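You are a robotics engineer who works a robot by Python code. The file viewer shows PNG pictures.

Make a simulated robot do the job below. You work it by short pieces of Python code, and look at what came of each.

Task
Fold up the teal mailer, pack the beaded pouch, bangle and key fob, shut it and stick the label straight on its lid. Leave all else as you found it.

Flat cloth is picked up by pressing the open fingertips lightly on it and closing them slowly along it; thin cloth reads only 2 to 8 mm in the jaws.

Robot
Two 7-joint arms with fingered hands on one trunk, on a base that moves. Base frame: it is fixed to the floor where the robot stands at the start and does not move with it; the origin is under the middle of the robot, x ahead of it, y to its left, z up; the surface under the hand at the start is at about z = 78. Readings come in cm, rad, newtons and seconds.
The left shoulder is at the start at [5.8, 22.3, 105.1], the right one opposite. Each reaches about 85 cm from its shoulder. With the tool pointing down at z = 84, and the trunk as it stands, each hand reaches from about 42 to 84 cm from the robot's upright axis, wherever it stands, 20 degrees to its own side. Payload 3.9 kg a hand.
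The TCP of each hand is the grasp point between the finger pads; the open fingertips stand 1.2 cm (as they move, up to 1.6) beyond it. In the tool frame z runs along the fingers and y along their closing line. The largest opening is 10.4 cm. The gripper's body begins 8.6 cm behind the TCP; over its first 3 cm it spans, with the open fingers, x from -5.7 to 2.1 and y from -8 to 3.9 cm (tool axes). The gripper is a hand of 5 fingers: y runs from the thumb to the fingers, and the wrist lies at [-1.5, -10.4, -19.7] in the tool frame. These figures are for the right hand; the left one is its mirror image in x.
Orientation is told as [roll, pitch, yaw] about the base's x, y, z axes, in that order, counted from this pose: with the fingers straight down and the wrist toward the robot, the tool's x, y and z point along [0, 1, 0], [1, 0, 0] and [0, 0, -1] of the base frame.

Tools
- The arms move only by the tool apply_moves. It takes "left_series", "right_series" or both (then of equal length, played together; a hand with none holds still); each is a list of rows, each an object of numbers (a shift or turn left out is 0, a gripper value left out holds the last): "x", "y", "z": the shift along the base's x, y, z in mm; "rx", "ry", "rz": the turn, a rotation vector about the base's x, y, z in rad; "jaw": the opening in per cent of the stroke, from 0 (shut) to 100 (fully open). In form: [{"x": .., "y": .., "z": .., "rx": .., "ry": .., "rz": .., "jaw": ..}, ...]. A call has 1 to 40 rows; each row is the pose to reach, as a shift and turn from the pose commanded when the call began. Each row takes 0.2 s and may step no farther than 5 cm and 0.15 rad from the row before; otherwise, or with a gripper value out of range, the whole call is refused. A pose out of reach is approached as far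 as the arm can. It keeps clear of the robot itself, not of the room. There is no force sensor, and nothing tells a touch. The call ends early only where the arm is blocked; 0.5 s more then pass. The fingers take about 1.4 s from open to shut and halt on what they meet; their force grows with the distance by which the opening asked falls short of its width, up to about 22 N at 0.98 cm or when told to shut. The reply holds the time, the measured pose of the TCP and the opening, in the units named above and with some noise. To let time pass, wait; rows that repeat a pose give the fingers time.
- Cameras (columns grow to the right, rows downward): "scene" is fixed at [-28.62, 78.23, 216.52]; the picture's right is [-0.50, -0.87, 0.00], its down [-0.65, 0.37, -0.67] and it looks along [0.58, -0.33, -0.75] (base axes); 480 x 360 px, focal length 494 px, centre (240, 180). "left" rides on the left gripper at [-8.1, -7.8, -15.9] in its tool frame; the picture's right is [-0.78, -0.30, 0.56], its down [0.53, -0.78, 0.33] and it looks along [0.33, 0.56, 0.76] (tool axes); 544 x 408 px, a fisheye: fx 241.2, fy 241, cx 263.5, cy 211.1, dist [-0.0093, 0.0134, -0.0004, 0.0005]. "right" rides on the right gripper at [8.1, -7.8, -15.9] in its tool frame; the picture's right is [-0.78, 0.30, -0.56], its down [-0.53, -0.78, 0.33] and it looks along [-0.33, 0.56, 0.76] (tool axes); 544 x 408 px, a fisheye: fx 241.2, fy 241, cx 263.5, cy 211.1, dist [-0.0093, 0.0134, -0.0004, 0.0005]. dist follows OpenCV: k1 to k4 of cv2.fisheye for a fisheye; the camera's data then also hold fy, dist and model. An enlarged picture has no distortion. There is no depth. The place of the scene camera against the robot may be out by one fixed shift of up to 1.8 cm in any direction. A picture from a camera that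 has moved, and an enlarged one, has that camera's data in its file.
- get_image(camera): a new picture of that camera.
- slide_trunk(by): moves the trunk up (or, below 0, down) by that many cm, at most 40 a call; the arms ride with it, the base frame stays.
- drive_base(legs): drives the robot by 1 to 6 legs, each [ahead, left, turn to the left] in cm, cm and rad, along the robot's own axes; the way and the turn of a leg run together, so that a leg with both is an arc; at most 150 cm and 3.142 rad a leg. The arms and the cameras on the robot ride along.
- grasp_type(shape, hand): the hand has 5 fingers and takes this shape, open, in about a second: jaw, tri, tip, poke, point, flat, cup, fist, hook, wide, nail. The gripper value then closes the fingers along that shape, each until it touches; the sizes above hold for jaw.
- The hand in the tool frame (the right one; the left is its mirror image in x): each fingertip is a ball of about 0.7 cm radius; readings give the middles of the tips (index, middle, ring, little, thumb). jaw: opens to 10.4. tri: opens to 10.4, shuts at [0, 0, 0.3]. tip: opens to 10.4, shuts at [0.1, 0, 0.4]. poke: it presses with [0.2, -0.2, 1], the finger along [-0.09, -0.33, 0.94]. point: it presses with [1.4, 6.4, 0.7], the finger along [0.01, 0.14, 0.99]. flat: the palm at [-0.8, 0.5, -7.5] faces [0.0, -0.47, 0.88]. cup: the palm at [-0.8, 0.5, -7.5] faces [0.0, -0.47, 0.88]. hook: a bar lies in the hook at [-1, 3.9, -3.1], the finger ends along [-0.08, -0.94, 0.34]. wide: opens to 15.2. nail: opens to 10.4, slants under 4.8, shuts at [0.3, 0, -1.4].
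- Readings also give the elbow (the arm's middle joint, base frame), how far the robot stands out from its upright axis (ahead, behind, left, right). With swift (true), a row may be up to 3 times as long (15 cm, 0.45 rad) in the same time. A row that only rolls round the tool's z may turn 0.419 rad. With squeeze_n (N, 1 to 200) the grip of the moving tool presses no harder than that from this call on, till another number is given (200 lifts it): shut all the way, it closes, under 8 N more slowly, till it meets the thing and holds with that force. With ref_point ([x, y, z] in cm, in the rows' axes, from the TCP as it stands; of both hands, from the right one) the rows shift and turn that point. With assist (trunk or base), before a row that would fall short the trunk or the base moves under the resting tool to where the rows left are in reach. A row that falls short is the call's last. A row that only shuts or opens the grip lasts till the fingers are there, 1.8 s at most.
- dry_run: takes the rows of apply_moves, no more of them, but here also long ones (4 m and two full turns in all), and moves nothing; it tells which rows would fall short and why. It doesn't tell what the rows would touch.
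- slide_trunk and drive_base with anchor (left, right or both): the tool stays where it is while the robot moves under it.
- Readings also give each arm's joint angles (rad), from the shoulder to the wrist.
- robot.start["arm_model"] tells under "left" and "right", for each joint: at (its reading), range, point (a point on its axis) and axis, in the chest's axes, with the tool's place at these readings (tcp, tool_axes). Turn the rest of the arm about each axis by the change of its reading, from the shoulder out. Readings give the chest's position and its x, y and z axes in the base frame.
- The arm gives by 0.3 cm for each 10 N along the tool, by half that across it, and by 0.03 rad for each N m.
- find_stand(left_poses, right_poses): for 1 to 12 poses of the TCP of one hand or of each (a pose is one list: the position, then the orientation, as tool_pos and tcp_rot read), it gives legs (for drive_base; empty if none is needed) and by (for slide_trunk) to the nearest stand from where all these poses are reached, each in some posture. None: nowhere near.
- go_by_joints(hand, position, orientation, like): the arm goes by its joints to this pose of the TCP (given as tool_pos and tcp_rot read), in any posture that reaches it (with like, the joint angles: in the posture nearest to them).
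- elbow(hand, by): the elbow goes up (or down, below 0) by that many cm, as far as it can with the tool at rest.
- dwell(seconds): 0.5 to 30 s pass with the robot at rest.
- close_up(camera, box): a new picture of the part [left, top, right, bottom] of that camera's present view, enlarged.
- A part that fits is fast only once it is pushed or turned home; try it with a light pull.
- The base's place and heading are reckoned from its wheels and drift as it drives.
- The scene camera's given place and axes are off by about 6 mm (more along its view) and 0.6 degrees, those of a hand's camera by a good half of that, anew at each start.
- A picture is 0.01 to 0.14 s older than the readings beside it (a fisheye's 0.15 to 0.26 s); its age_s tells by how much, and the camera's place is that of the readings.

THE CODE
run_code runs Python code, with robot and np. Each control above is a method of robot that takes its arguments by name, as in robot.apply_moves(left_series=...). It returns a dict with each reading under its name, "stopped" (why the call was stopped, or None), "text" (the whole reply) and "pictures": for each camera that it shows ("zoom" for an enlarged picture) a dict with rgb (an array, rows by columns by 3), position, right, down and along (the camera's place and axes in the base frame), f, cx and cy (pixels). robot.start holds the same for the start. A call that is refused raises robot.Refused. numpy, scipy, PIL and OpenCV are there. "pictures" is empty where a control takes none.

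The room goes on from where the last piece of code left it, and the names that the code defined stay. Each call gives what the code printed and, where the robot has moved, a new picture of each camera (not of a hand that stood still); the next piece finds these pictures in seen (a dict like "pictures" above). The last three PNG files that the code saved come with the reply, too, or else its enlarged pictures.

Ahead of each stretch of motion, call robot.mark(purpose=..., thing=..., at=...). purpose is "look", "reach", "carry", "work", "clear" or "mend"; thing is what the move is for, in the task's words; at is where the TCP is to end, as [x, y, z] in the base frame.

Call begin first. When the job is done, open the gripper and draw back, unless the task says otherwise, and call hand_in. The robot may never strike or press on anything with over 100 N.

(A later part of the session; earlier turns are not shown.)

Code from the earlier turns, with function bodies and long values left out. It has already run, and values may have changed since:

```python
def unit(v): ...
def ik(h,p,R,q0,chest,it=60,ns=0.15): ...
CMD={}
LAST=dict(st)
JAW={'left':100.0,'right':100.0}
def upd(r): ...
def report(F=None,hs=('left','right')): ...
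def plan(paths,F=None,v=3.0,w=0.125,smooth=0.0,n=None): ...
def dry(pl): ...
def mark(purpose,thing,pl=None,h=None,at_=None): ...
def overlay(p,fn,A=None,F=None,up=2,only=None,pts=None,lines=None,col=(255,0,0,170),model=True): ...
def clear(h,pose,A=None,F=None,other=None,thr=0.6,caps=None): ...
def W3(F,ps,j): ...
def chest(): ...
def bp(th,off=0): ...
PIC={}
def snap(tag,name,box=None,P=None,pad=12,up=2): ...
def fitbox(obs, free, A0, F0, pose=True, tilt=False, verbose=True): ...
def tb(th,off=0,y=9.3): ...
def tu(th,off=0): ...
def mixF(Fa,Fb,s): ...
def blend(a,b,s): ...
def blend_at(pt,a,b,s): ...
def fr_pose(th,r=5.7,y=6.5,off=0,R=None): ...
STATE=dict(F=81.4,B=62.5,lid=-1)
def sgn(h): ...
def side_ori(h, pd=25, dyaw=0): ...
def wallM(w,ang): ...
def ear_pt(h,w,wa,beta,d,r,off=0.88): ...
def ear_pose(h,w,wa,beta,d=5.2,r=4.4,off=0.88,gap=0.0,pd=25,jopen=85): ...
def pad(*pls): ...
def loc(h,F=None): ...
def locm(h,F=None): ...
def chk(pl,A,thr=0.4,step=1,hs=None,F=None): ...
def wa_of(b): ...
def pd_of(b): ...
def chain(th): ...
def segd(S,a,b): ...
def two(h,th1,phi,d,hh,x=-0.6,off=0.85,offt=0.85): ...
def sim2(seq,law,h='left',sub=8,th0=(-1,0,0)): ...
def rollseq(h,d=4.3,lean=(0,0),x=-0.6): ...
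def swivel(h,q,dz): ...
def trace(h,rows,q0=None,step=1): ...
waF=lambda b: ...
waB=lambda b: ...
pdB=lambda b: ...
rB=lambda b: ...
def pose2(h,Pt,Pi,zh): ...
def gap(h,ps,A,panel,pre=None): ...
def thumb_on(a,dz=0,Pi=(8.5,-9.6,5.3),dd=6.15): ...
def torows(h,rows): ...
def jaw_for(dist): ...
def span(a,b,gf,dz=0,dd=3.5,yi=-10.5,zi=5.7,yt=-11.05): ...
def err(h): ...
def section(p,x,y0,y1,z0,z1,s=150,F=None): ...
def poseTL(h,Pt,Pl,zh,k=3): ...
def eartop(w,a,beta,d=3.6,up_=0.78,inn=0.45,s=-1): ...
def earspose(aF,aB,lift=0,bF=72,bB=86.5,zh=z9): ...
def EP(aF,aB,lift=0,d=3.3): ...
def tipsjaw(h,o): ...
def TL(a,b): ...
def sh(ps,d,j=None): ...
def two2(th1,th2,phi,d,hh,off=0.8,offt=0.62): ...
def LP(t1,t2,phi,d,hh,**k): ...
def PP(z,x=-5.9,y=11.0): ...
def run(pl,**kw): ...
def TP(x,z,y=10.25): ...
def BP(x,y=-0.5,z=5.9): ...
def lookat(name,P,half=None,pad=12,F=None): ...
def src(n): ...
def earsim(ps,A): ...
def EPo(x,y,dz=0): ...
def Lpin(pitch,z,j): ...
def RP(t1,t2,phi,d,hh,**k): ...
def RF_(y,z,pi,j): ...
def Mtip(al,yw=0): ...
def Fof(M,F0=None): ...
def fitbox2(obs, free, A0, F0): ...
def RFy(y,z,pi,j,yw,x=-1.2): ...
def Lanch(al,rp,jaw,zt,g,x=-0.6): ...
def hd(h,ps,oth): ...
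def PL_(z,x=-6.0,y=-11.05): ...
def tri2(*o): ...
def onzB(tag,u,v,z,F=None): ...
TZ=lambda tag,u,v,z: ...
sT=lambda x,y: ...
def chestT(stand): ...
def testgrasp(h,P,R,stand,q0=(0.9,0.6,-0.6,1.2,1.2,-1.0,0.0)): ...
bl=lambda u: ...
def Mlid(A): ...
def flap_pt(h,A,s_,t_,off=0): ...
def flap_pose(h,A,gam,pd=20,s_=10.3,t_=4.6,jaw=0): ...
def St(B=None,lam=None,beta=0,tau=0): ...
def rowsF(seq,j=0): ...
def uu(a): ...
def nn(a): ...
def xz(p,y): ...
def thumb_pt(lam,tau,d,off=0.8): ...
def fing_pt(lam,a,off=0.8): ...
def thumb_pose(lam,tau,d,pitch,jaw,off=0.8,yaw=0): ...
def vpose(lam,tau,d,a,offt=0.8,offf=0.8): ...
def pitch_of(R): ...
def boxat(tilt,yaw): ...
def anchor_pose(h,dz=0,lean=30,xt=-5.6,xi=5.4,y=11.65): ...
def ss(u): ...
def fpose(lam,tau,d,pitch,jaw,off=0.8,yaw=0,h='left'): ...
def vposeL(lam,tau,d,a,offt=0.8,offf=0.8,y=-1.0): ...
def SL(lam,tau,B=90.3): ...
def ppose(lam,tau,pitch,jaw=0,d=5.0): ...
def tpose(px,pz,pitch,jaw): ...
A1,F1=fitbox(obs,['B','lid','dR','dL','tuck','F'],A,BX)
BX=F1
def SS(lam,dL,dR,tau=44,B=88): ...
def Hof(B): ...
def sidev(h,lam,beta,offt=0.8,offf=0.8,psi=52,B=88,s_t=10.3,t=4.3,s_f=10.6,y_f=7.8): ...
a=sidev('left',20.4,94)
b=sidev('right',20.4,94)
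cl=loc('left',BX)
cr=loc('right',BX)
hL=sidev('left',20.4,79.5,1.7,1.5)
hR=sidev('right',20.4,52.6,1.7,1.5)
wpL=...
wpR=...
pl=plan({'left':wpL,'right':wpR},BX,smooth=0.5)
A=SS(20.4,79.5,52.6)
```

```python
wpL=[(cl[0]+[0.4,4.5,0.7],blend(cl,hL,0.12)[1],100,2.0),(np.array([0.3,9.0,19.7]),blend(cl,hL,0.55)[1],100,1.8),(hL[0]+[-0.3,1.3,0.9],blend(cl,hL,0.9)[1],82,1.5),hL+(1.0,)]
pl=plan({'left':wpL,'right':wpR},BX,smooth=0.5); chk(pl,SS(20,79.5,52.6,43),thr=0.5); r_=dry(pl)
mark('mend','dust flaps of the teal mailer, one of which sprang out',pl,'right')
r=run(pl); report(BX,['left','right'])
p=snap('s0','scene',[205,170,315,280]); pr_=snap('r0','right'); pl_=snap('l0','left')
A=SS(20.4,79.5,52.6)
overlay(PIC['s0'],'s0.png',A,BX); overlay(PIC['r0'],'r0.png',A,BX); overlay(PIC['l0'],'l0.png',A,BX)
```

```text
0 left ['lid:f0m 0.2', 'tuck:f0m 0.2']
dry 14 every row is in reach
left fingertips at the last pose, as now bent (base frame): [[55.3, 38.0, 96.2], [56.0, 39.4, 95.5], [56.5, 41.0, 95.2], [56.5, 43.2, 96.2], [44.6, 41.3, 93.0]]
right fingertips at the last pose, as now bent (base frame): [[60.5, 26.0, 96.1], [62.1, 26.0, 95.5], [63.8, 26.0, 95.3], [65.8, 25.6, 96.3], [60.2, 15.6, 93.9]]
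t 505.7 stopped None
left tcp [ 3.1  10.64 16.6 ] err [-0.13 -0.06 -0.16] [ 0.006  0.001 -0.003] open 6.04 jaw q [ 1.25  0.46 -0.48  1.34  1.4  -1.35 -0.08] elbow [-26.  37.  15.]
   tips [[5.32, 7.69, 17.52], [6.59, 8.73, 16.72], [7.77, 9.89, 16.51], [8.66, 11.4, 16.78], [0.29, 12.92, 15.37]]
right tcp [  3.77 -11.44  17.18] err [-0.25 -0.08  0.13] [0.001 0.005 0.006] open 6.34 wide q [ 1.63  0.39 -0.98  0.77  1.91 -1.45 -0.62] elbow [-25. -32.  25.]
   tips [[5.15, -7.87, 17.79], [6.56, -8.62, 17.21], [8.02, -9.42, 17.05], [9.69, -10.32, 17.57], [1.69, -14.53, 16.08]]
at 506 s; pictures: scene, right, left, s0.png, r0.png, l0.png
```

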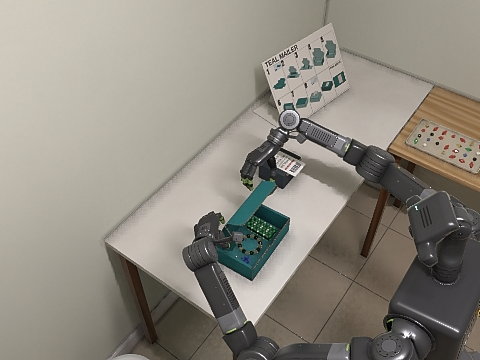

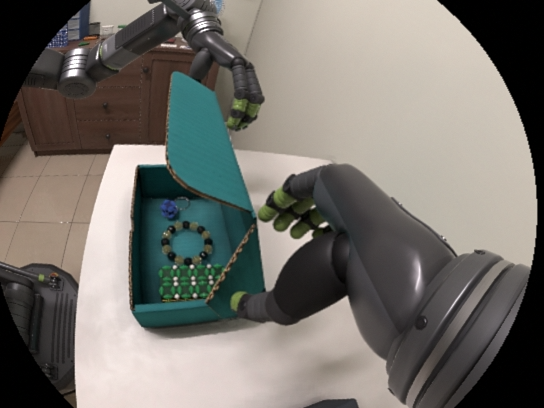

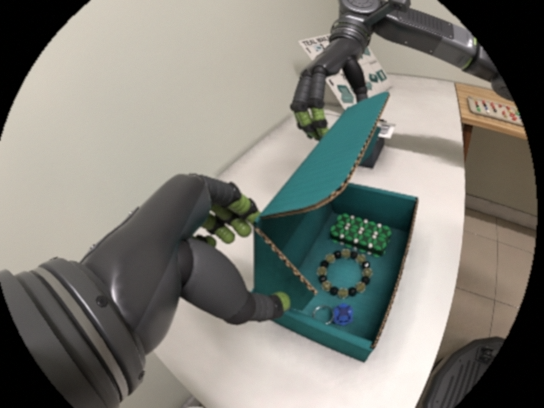

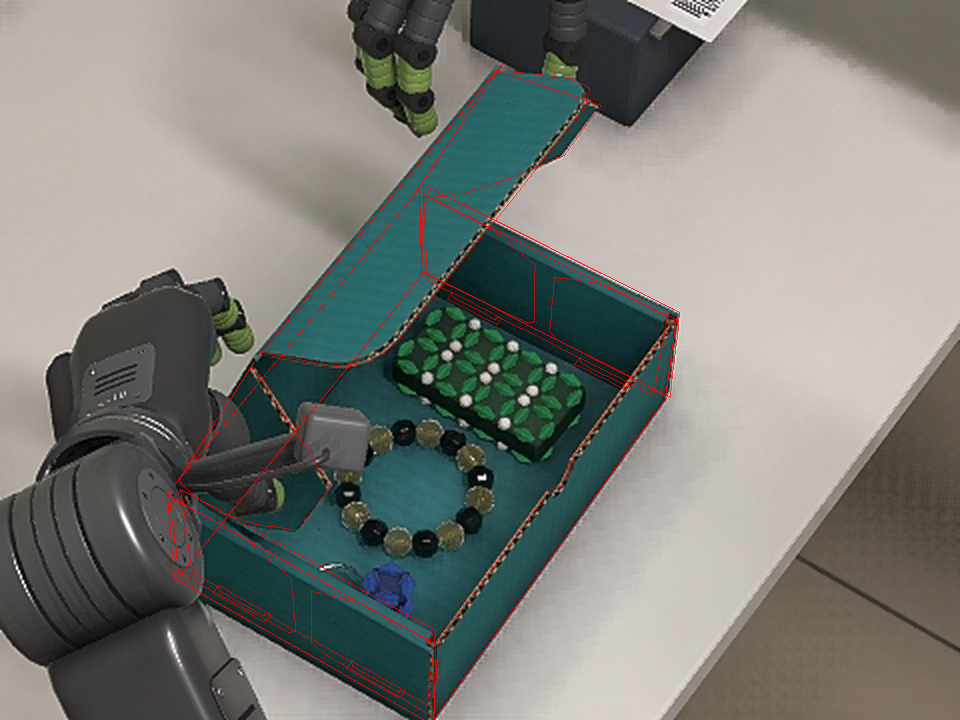

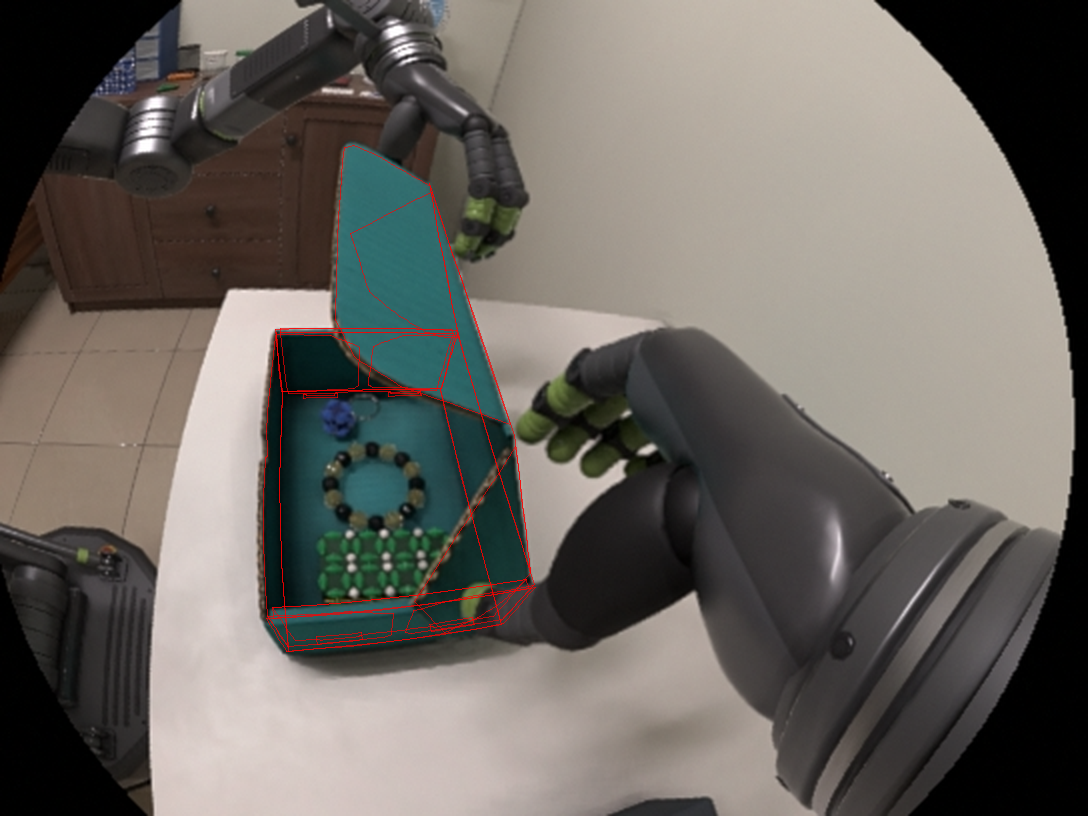

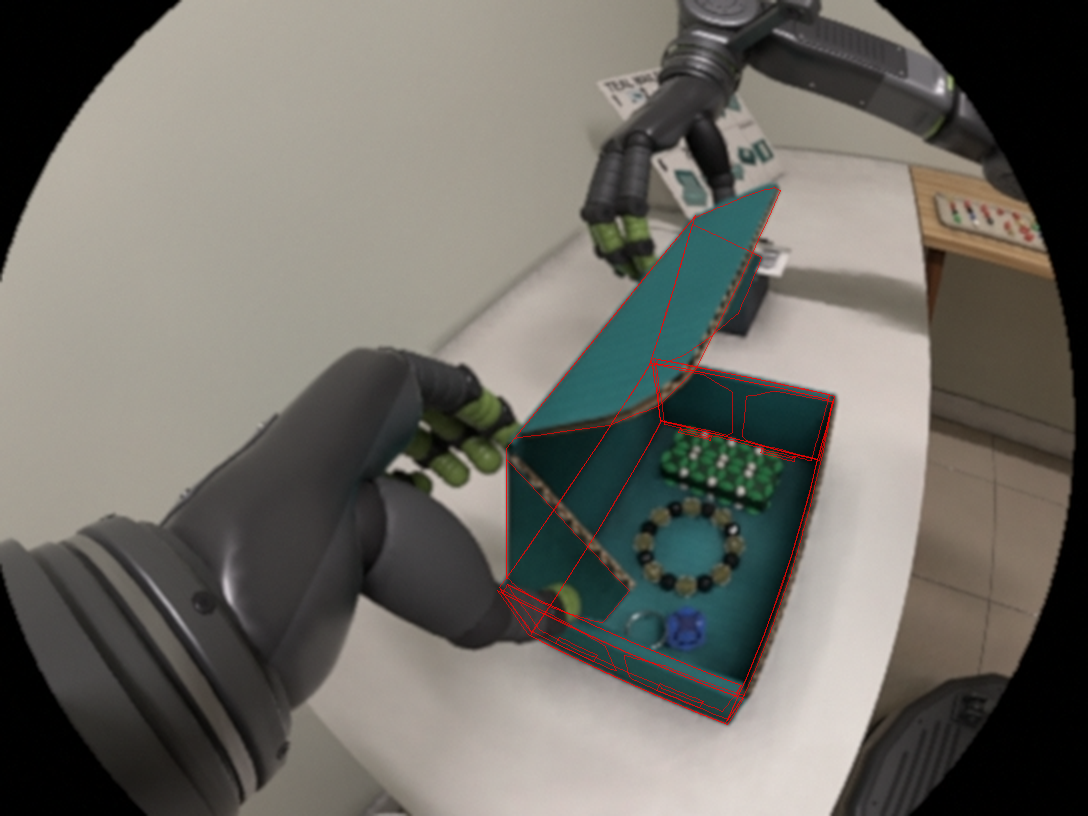

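```python
bR=[52.6,52.6,58,66,74,82,89,95,99.5]; bL=[79.5,79.5,80.5,82.5,84.5,87,91.5,96,99]
ot=[1.25,0.8,0.75,0.75,0.75,0.75,0.75,0.75,0.75]; of=[1.15,0.85,0.8,0.8,0.8,0.8,0.8,0.8,0.8]
pl={h:[(lambda ps:W3(BX,ps[:2],ps[2]))(sidev(h,20.4,b,a,c)) for b,a,c in zip(bb,ot,of)] for h,bb in (('left',bL),('right',bR))}
print([round(x[2]) for x in pl['right']],[round(x[2]) for x in pl['left']]); r_=dry(pl)
mark('work','fold in the dust flaps of the teal mailer',pl,'right')
r=run(pl); report(BX,['left','right'])
p=snap('s0','scene',[205,170,315,280]); pr_=snap('r0','right',[110,60,340,340]); pl_=snap('l0','left',[220,80,450,380])
A=SS(20.4,92,92)
overlay(PIC['s0'],'s0.png',A,BX); overlay(PIC['r0'],'r0.png',A,BX); overlay(PIC['l0'],'l0.png',A,BX)
```

```text
[57, 54, 53, 51, 49, 47, 45, 43, 42] [53, 49, 48, 47, 47, 46, 45, 43, 42]
dry 9 every row is in reach
left fingertips at the last pose, as now bent (base frame): [[53.5, 38.2, 95.6], [53.8, 39.7, 94.8], [53.9, 41.3, 94.4], [53.6, 43.1, 94.6], [46.5, 38.4, 93.0]]
right fingertips at the last pose, as now bent (base frame): [[60.3, 25.0, 95.9], [61.7, 24.3, 95.1], [63.1, 23.5, 94.7], [64.7, 22.4, 95.0], [56.3, 19.0, 93.2]]
t 508.0 stopped None
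left tcp [ 2.53  9.57 16.37] err [-0.08 -0.01 -0.17] [ 0.006 -0.004 -0.004] open 4.33 jaw q [ 1.1   0.51 -0.48  1.61  1.19 -1.16  0.3 ] elbow [-29.  39.  12.]
   tips [[4.52, 7.83, 17.27], [5.45, 9.05, 16.52], [6.55, 10.4, 16.04], [7.27, 11.97, 16.42], [0.31, 10.82, 15.21]]
right tcp [ 2.38 -9.68 16.78] err [-0.23 -0.11  0.24] [ 0.005 -0.003  0.002] open 4.36 wide q [ 1.41  0.71 -1.    1.49  1.63 -0.84  0.19] elbow [-32. -41.  20.]
   tips [[4.65, -7.87, 17.64], [5.44, -9.13, 16.86], [6.36, -10.4, 16.49], [7.15, -12.14, 16.89], [-0.05, -10.75, 15.57]]
at 508 s; pictures: scene, right, left, s0.png, r0.png, l0.png
```

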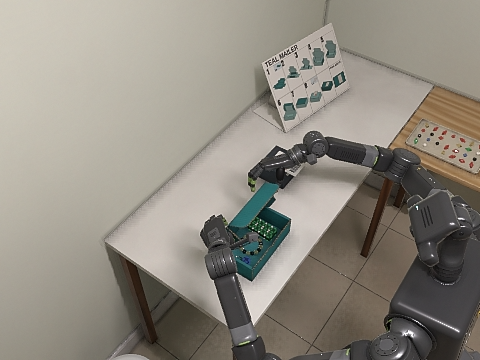

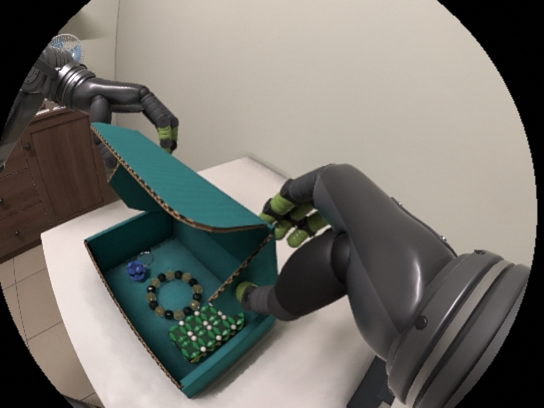

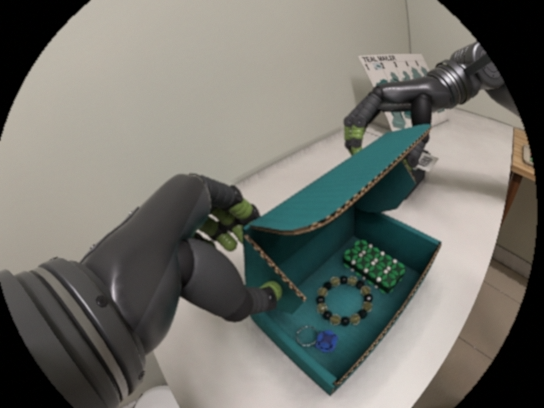

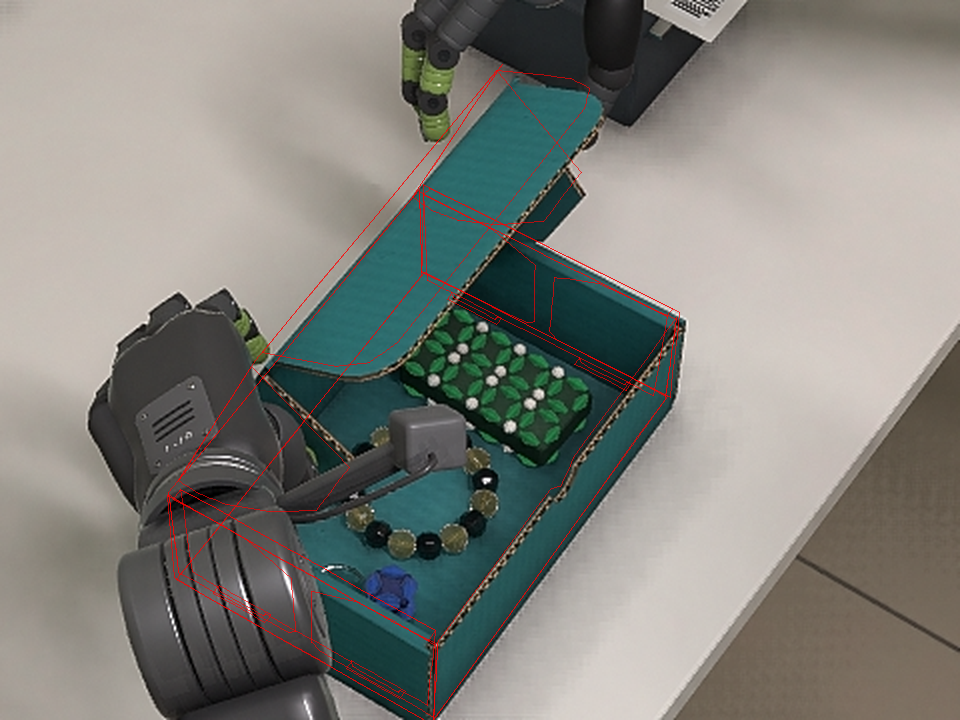

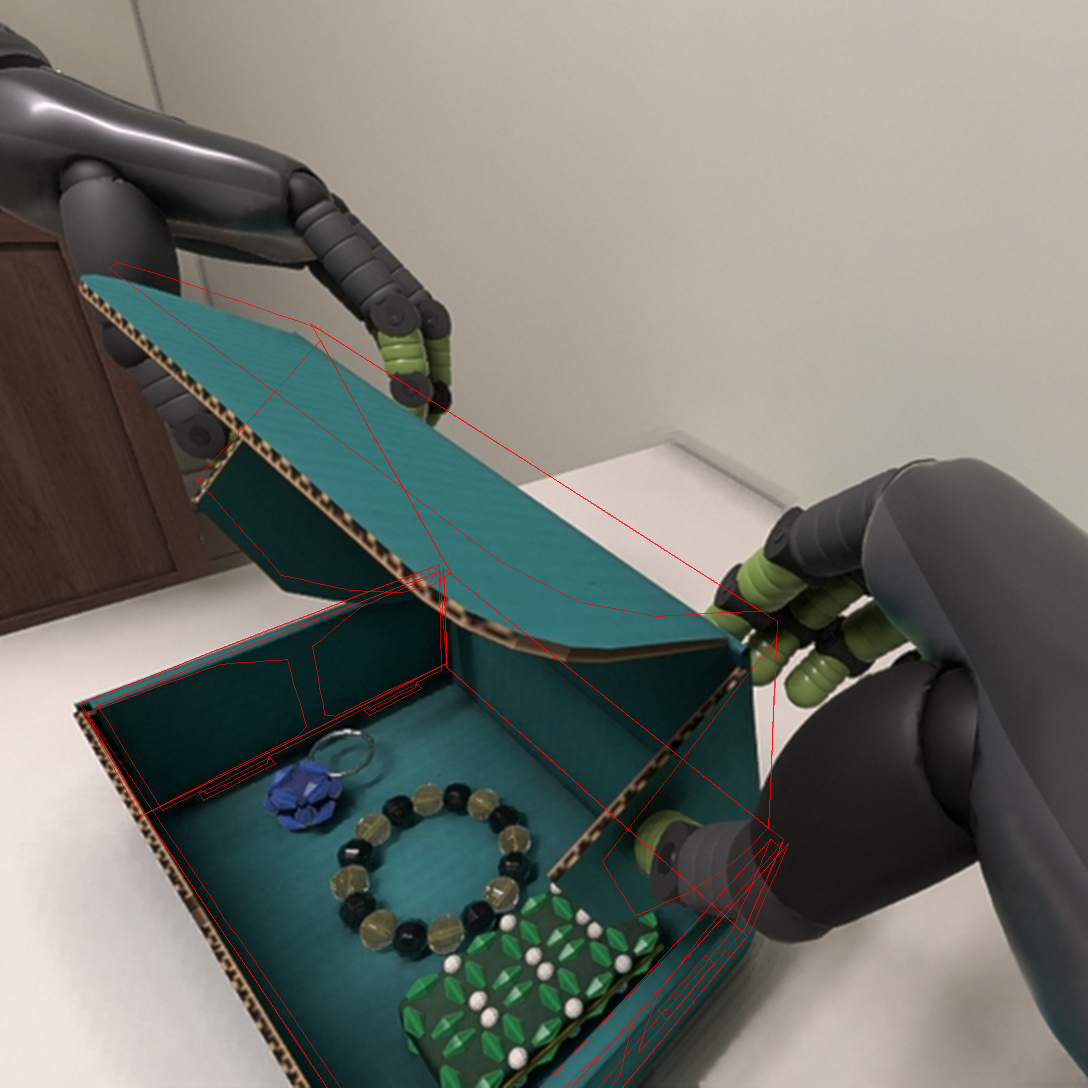

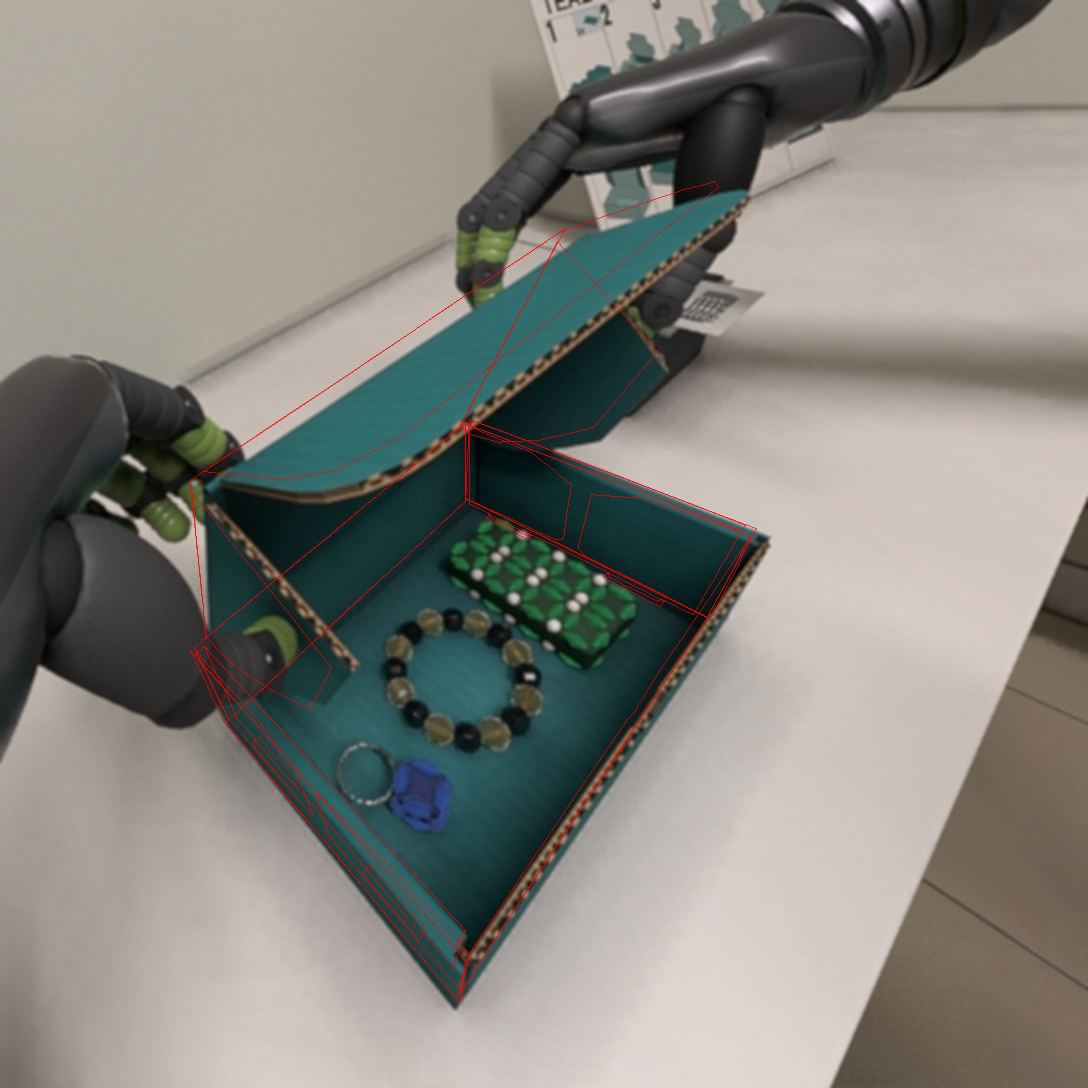

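```python
A=SS(23.5,97,97)
obs=[('s0','oR',3,686,323),('s0','oR',0,676,399),('s0','oL',3,432,646),('s0','lid',2,262,376),('s0','dR',5,583,193),
     ('r0','oL',3,76,706),('r0','lid',3,742,651),('r0','lid',2,297,333),('r0','dR',5,553,879),('r0','dL',5,196,501),('r0','dL',4,288,592),
     ('l0','oR',3,769,541),('l0','oL',0,456,1008),('l0','lid',2,207,484),('l0','dL',5,356,668),('l0','dR',5,666,371),('l0','dR',4,600,440)]
A1,F1=fitbox(obs,['B','lid','dR','dL'],A,BX)
lam0=A1['B']+A1['lid']-90; print('lam',lam0, BX.l(F1.o)); BX=F1; report(BX,['left','right'])
wps={}
for h in ('left','right'):
    wps[h]=[]
    for u in np.linspace(0,1,7)[1:]:
        lam=lam0-1+(53-lam0+1)*u; B=A1['B']+(90.3-A1['B'])*min(1,u*2)
        wps[h].append(sidev(h,lam,98-5*u,0.75,0.8,B=B,s_t=10.3+0.2*u)+(0.85,))
pl=plan(wps,BX,smooth=0.3); print(len(pl['left']))
for h in pl: print(h,np.round(BX.l(CMD[h][0]),2),[np.round(BX.l(x[0]),1).tolist() for x in pl[h][:3]],np.round(BX.l(pl[h][-1][0]),1))
r_=dry(pl)
```

```text
s0 oR 3 0.17;  s0 oR 0 0.3;  s0 oL 3 0.14;  s0 lid 2 0.38;  s0 dR 5 0.22;  r0 oL 3 0.2;  r0 lid 3 0.16;  r0 lid 2 0.07;  r0 dR 5 0.12;  r0 dL 5 0.08;  r0 dL 4 0.08;  l0 oR 3 0.19;  l0 oL 0 0.03;  l0 lid 2 0.32;  l0 dL 5 0.0;  l0 dR 5 0.08;  l0 dR 4 0.18;
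pose in T [ 16.55 -27.86  -0.09] 1.4 tilt [-0. -0.] {'B': np.float64(87.7), 'lid': np.float64(25.2), 'dR': np.float64(97.1), 'dL': np.float64(98.7)}
lam 22.900881767096337 [-0.269  0.047 -0.001]
t 508.0 stopped None
left tcp [ 2.59  9.58 16.38] err [-0.08 -0.01 -0.17] [ 0.006 -0.004 -0.004] open 4.33 jaw q [ 1.1   0.51 -0.48  1.61  1.19 -1.16  0.3 ] elbow [-29.  38.  12.]
   tips [[4.62, 7.89, 17.28], [5.52, 9.13, 16.52], [6.59, 10.5, 16.04], [7.27, 12.08, 16.42], [0.34, 10.78, 15.21]]
right tcp [ 2.86 -9.67 16.79] err [-0.22 -0.12  0.24] [ 0.005 -0.003  0.002] open 4.36 wide q [ 1.41  0.71 -1.    1.49  1.63 -0.84  0.19] elbow [-31. -42.  20.]
   tips [[5.09, -7.8, 17.64], [5.91, -9.05, 16.87], [6.85, -10.3, 16.49], [7.68, -12.02, 16.89], [0.45, -10.79, 15.57]]
9
left [ 2.67  9.6  16.54] [[2.3, 9.6, 16.3], [1.6, 9.6, 16.0], [0.9, 9.7, 15.5]] [-1.9  9.8 12.4]
right [ 3.09 -9.55 16.54] [[2.7, -9.6, 16.4], [1.9, -9.6, 16.1], [1.2, -9.7, 15.7]] [-1.9 -9.8 12.4]
dry 9 every row is in reach
left fingertips at the last pose, as now bent (base frame): [[47.8, 35.8, 92.1], [48.3, 37.4, 92.0], [48.8, 39.0, 92.2], [48.5, 40.7, 93.0], [44.0, 37.6, 88.3]]
right fingertips at the last pose, as now bent (base frame): [[54.6, 21.7, 92.3], [56.2, 21.1, 92.2], [57.7, 20.4, 92.4], [59.0, 19.2, 93.3], [53.5, 17.4, 88.2]]
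at 508 s; pictures: scene
```

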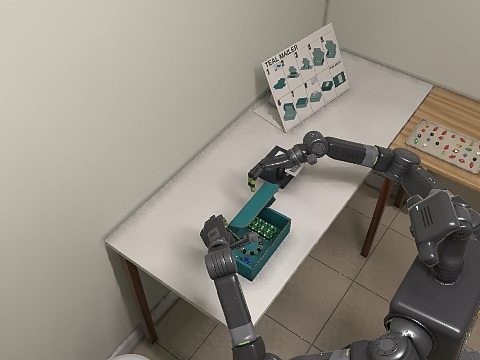

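```python
mark('work','tilt the lid of the teal mailer with its dust flaps inside',pl,'right')
r=run(pl); report(BX,['left','right'])
p=snap('s0','scene',[205,170,315,280]); pr_=snap('r0','right',[20,90,320,390]); pl_=snap('l0','left',[210,90,510,390])
A=SS(53,92,92,B=90.3)
overlay(PIC['s0'],'s0.png',A,BX); overlay(PIC['r0'],'r0.png',A,BX); overlay(PIC['l0'],'l0.png',A,BX)
```

```text
t 510.5 stopped None
left tcp [-1.95  9.67 12.42] err [-0.02 -0.12  0.01] [0.005 0.002 0.001] open 4.38 jaw q [ 0.71  0.62 -0.41  1.94  1.07 -0.71 -0.07] elbow [-37.  41.   5.]
   tips [[-0.57, 7.68, 14.2], [0.51, 8.98, 14.13], [1.71, 10.28, 14.23], [2.33, 11.84, 15.1], [-3.33, 10.92, 10.3]]
right tcp [-2.23 -9.94 12.47] err [-0.3  -0.15  0.06] [-0.002 -0.002  0.003] open 4.59 wide q [ 1.09  0.92 -0.98  1.88  1.23 -0.32  0.08] elbow [-38. -47.  15.]
   tips [[-0.79, -7.93, 14.3], [0.39, -9.1, 14.13], [1.35, -10.41, 14.3], [1.88, -12.07, 15.18], [-3.88, -11.09, 10.19]]
at 510 s; pictures: scene, right, left, s0.png, r0.png, l0.png
```

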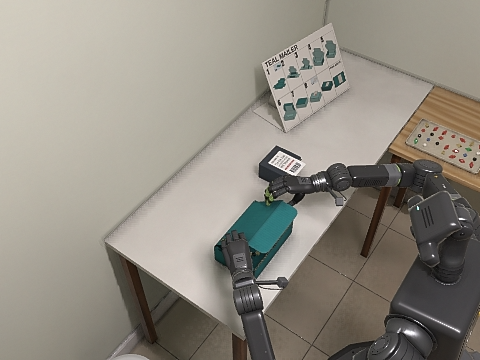

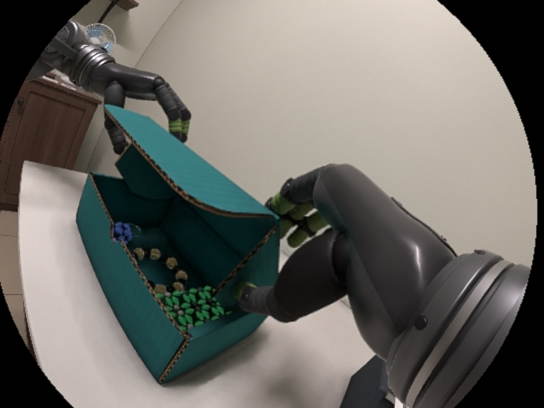

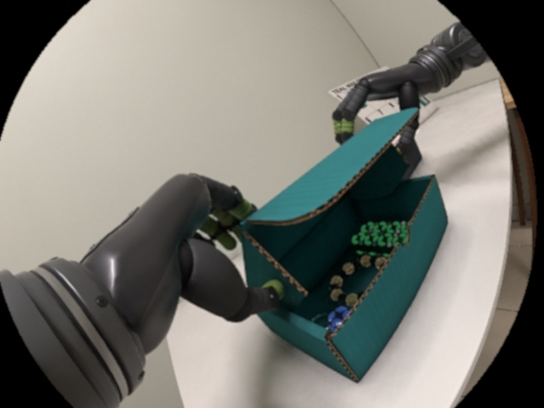

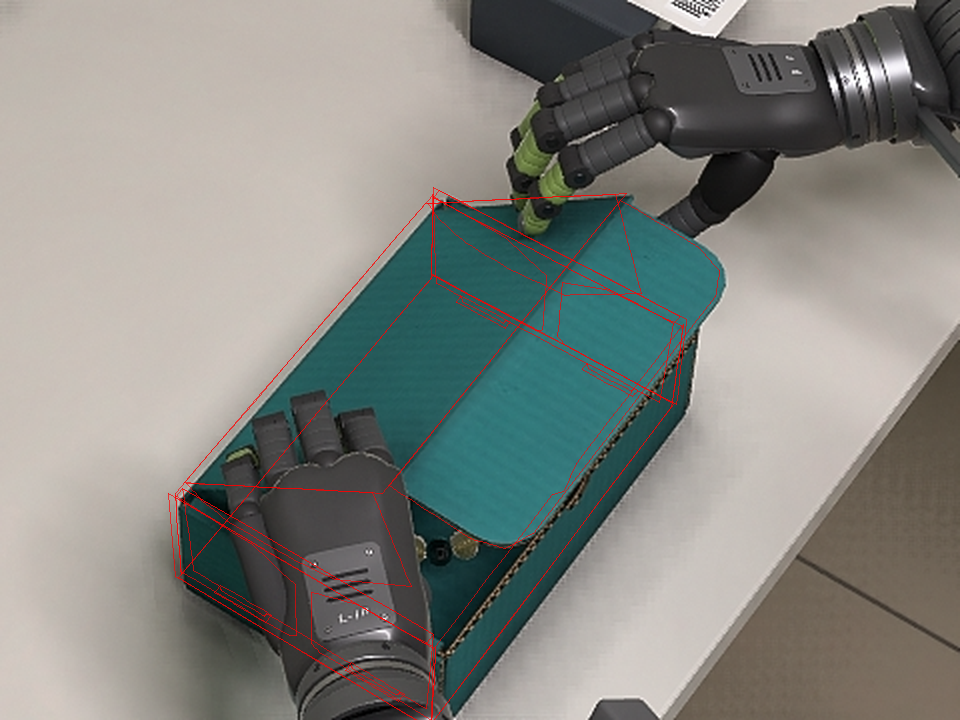

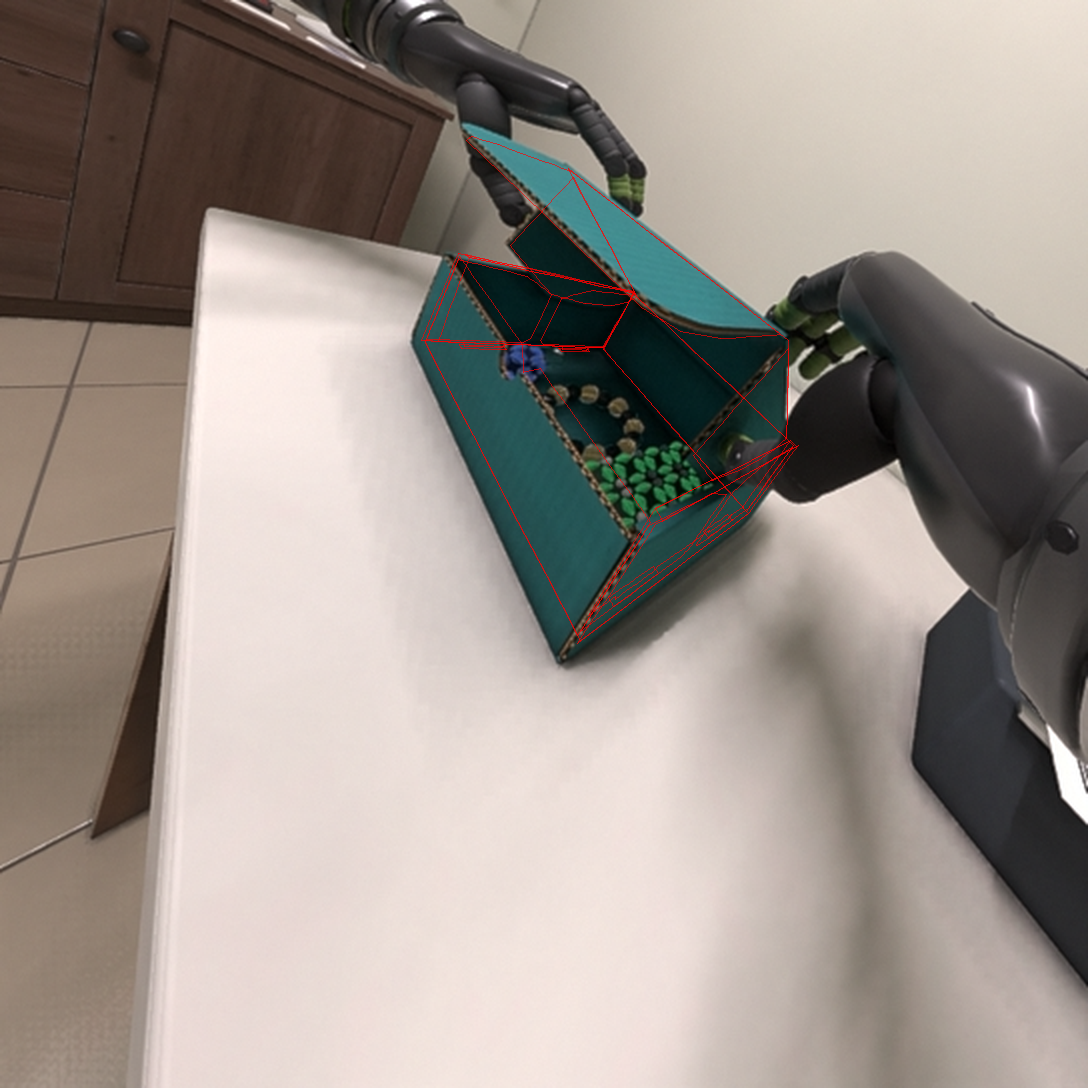

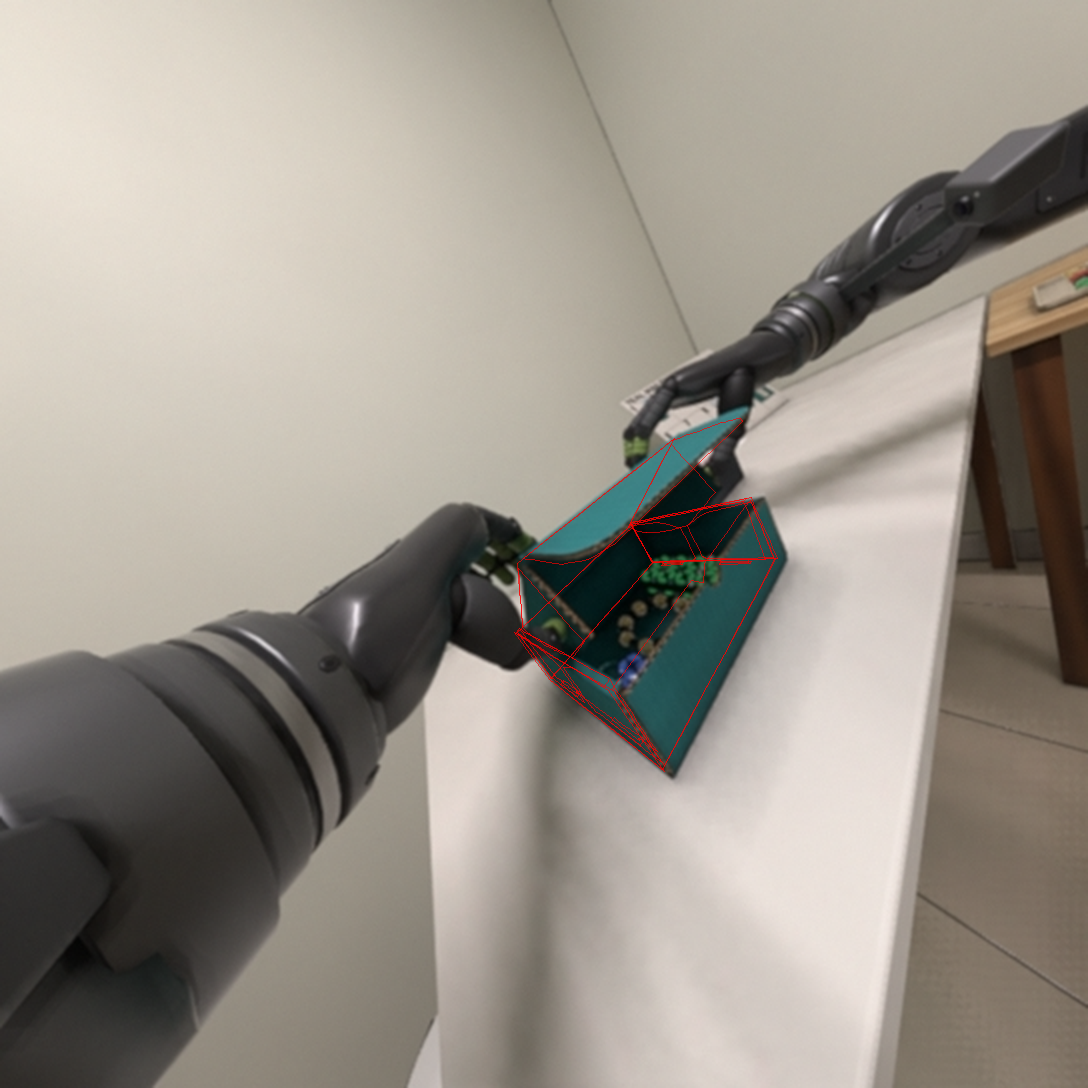

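```python
A=SS(51,94,94,43,B=90.3)
pl_=snap('l0','left',[230,90,460,390])
obs=[('s0','oR',0,691,405),('s0','oL',1,186,586),('s0','oL',2,178,503),('s0','lid',3,631,196),('s0','B',3,438,198),('s0','oL',3,441,655),
     ('r0','oL',3,445,255),('r0','oL',0,412,338),('r0','oR',0,562,664),('r0','oR',3,636,541),('r0','lid',3,786,335),('r0','dL',5,508,244),('r0','dR',5,690,450),('r0','tuck',(4,5),570,245),('s0','tuck',(4,5),600,452)]
A1,F1=fitbox(obs,['B','lid','dR','dL','tuck'],A,BX)
print('lam',A1['B']+A1['lid']-90, BX.l(F1.o)); report(F1,['left','right'])
overlay(PIC['s0'],'s0.png',A1,F1); overlay(PIC['r0'],'r0.png',A1,F1); overlay(PIC['l0'],'l0.png',A1,F1)
```

```text
s0 oR 0 0.37;  s0 oL 1 0.16;  s0 oL 2 0.16;  s0 lid 3 0.1;  s0 B 3 0.07;  s0 oL 3 0.18;  r0 oL 3 0.33;  r0 oL 0 0.2;  r0 oR 0 0.32;  r0 oR 3 0.35;  r0 lid 3 0.16;  r0 dL 5 0.02;  r0 dR 5 0.09;  r0 tuck (4, 5) 0.01;  s0 tuck (4, 5) 0.05;
pose in T [ 15.87 -27.87  -0.09] 1.3 tilt [-0. -0.] {'B': np.float64(87.6), 'lid': np.float64(54.7), 'dR': np.float64(93.3), 'dL': np.float64(94.2), 'tuck': np.float64(46.8)}
lam 52.2081465598381 [-0.672  0.013 -0.002]
t 510.5 stopped None
left tcp [-1.29  9.66 12.42] err [-0.02 -0.12  0.01] [0.005 0.002 0.001] open 4.38 jaw q [ 0.71  0.62 -0.41  1.94  1.07 -0.71 -0.07] elbow [-37.  41.   5.]
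   tips [[0.09, 7.67, 14.2], [1.16, 8.97, 14.13], [2.36, 10.27, 14.23], [2.98, 11.84, 15.1], [-2.68, 10.9, 10.31]]
right tcp [-1.54 -9.96 12.47] err [-0.3  -0.15  0.06] [-0.002 -0.002  0.003] open 4.59 wide q [ 1.09  0.92 -0.98  1.88  1.23 -0.32  0.08] elbow [-38. -47.  15.]
   tips [[-0.1, -7.94, 14.3], [1.07, -9.11, 14.13], [2.04, -10.42, 14.31], [2.57, -12.08, 15.18], [-3.18, -11.11, 10.19]]
at 510 s; pictures: s0.png, r0.png, l0.png
```

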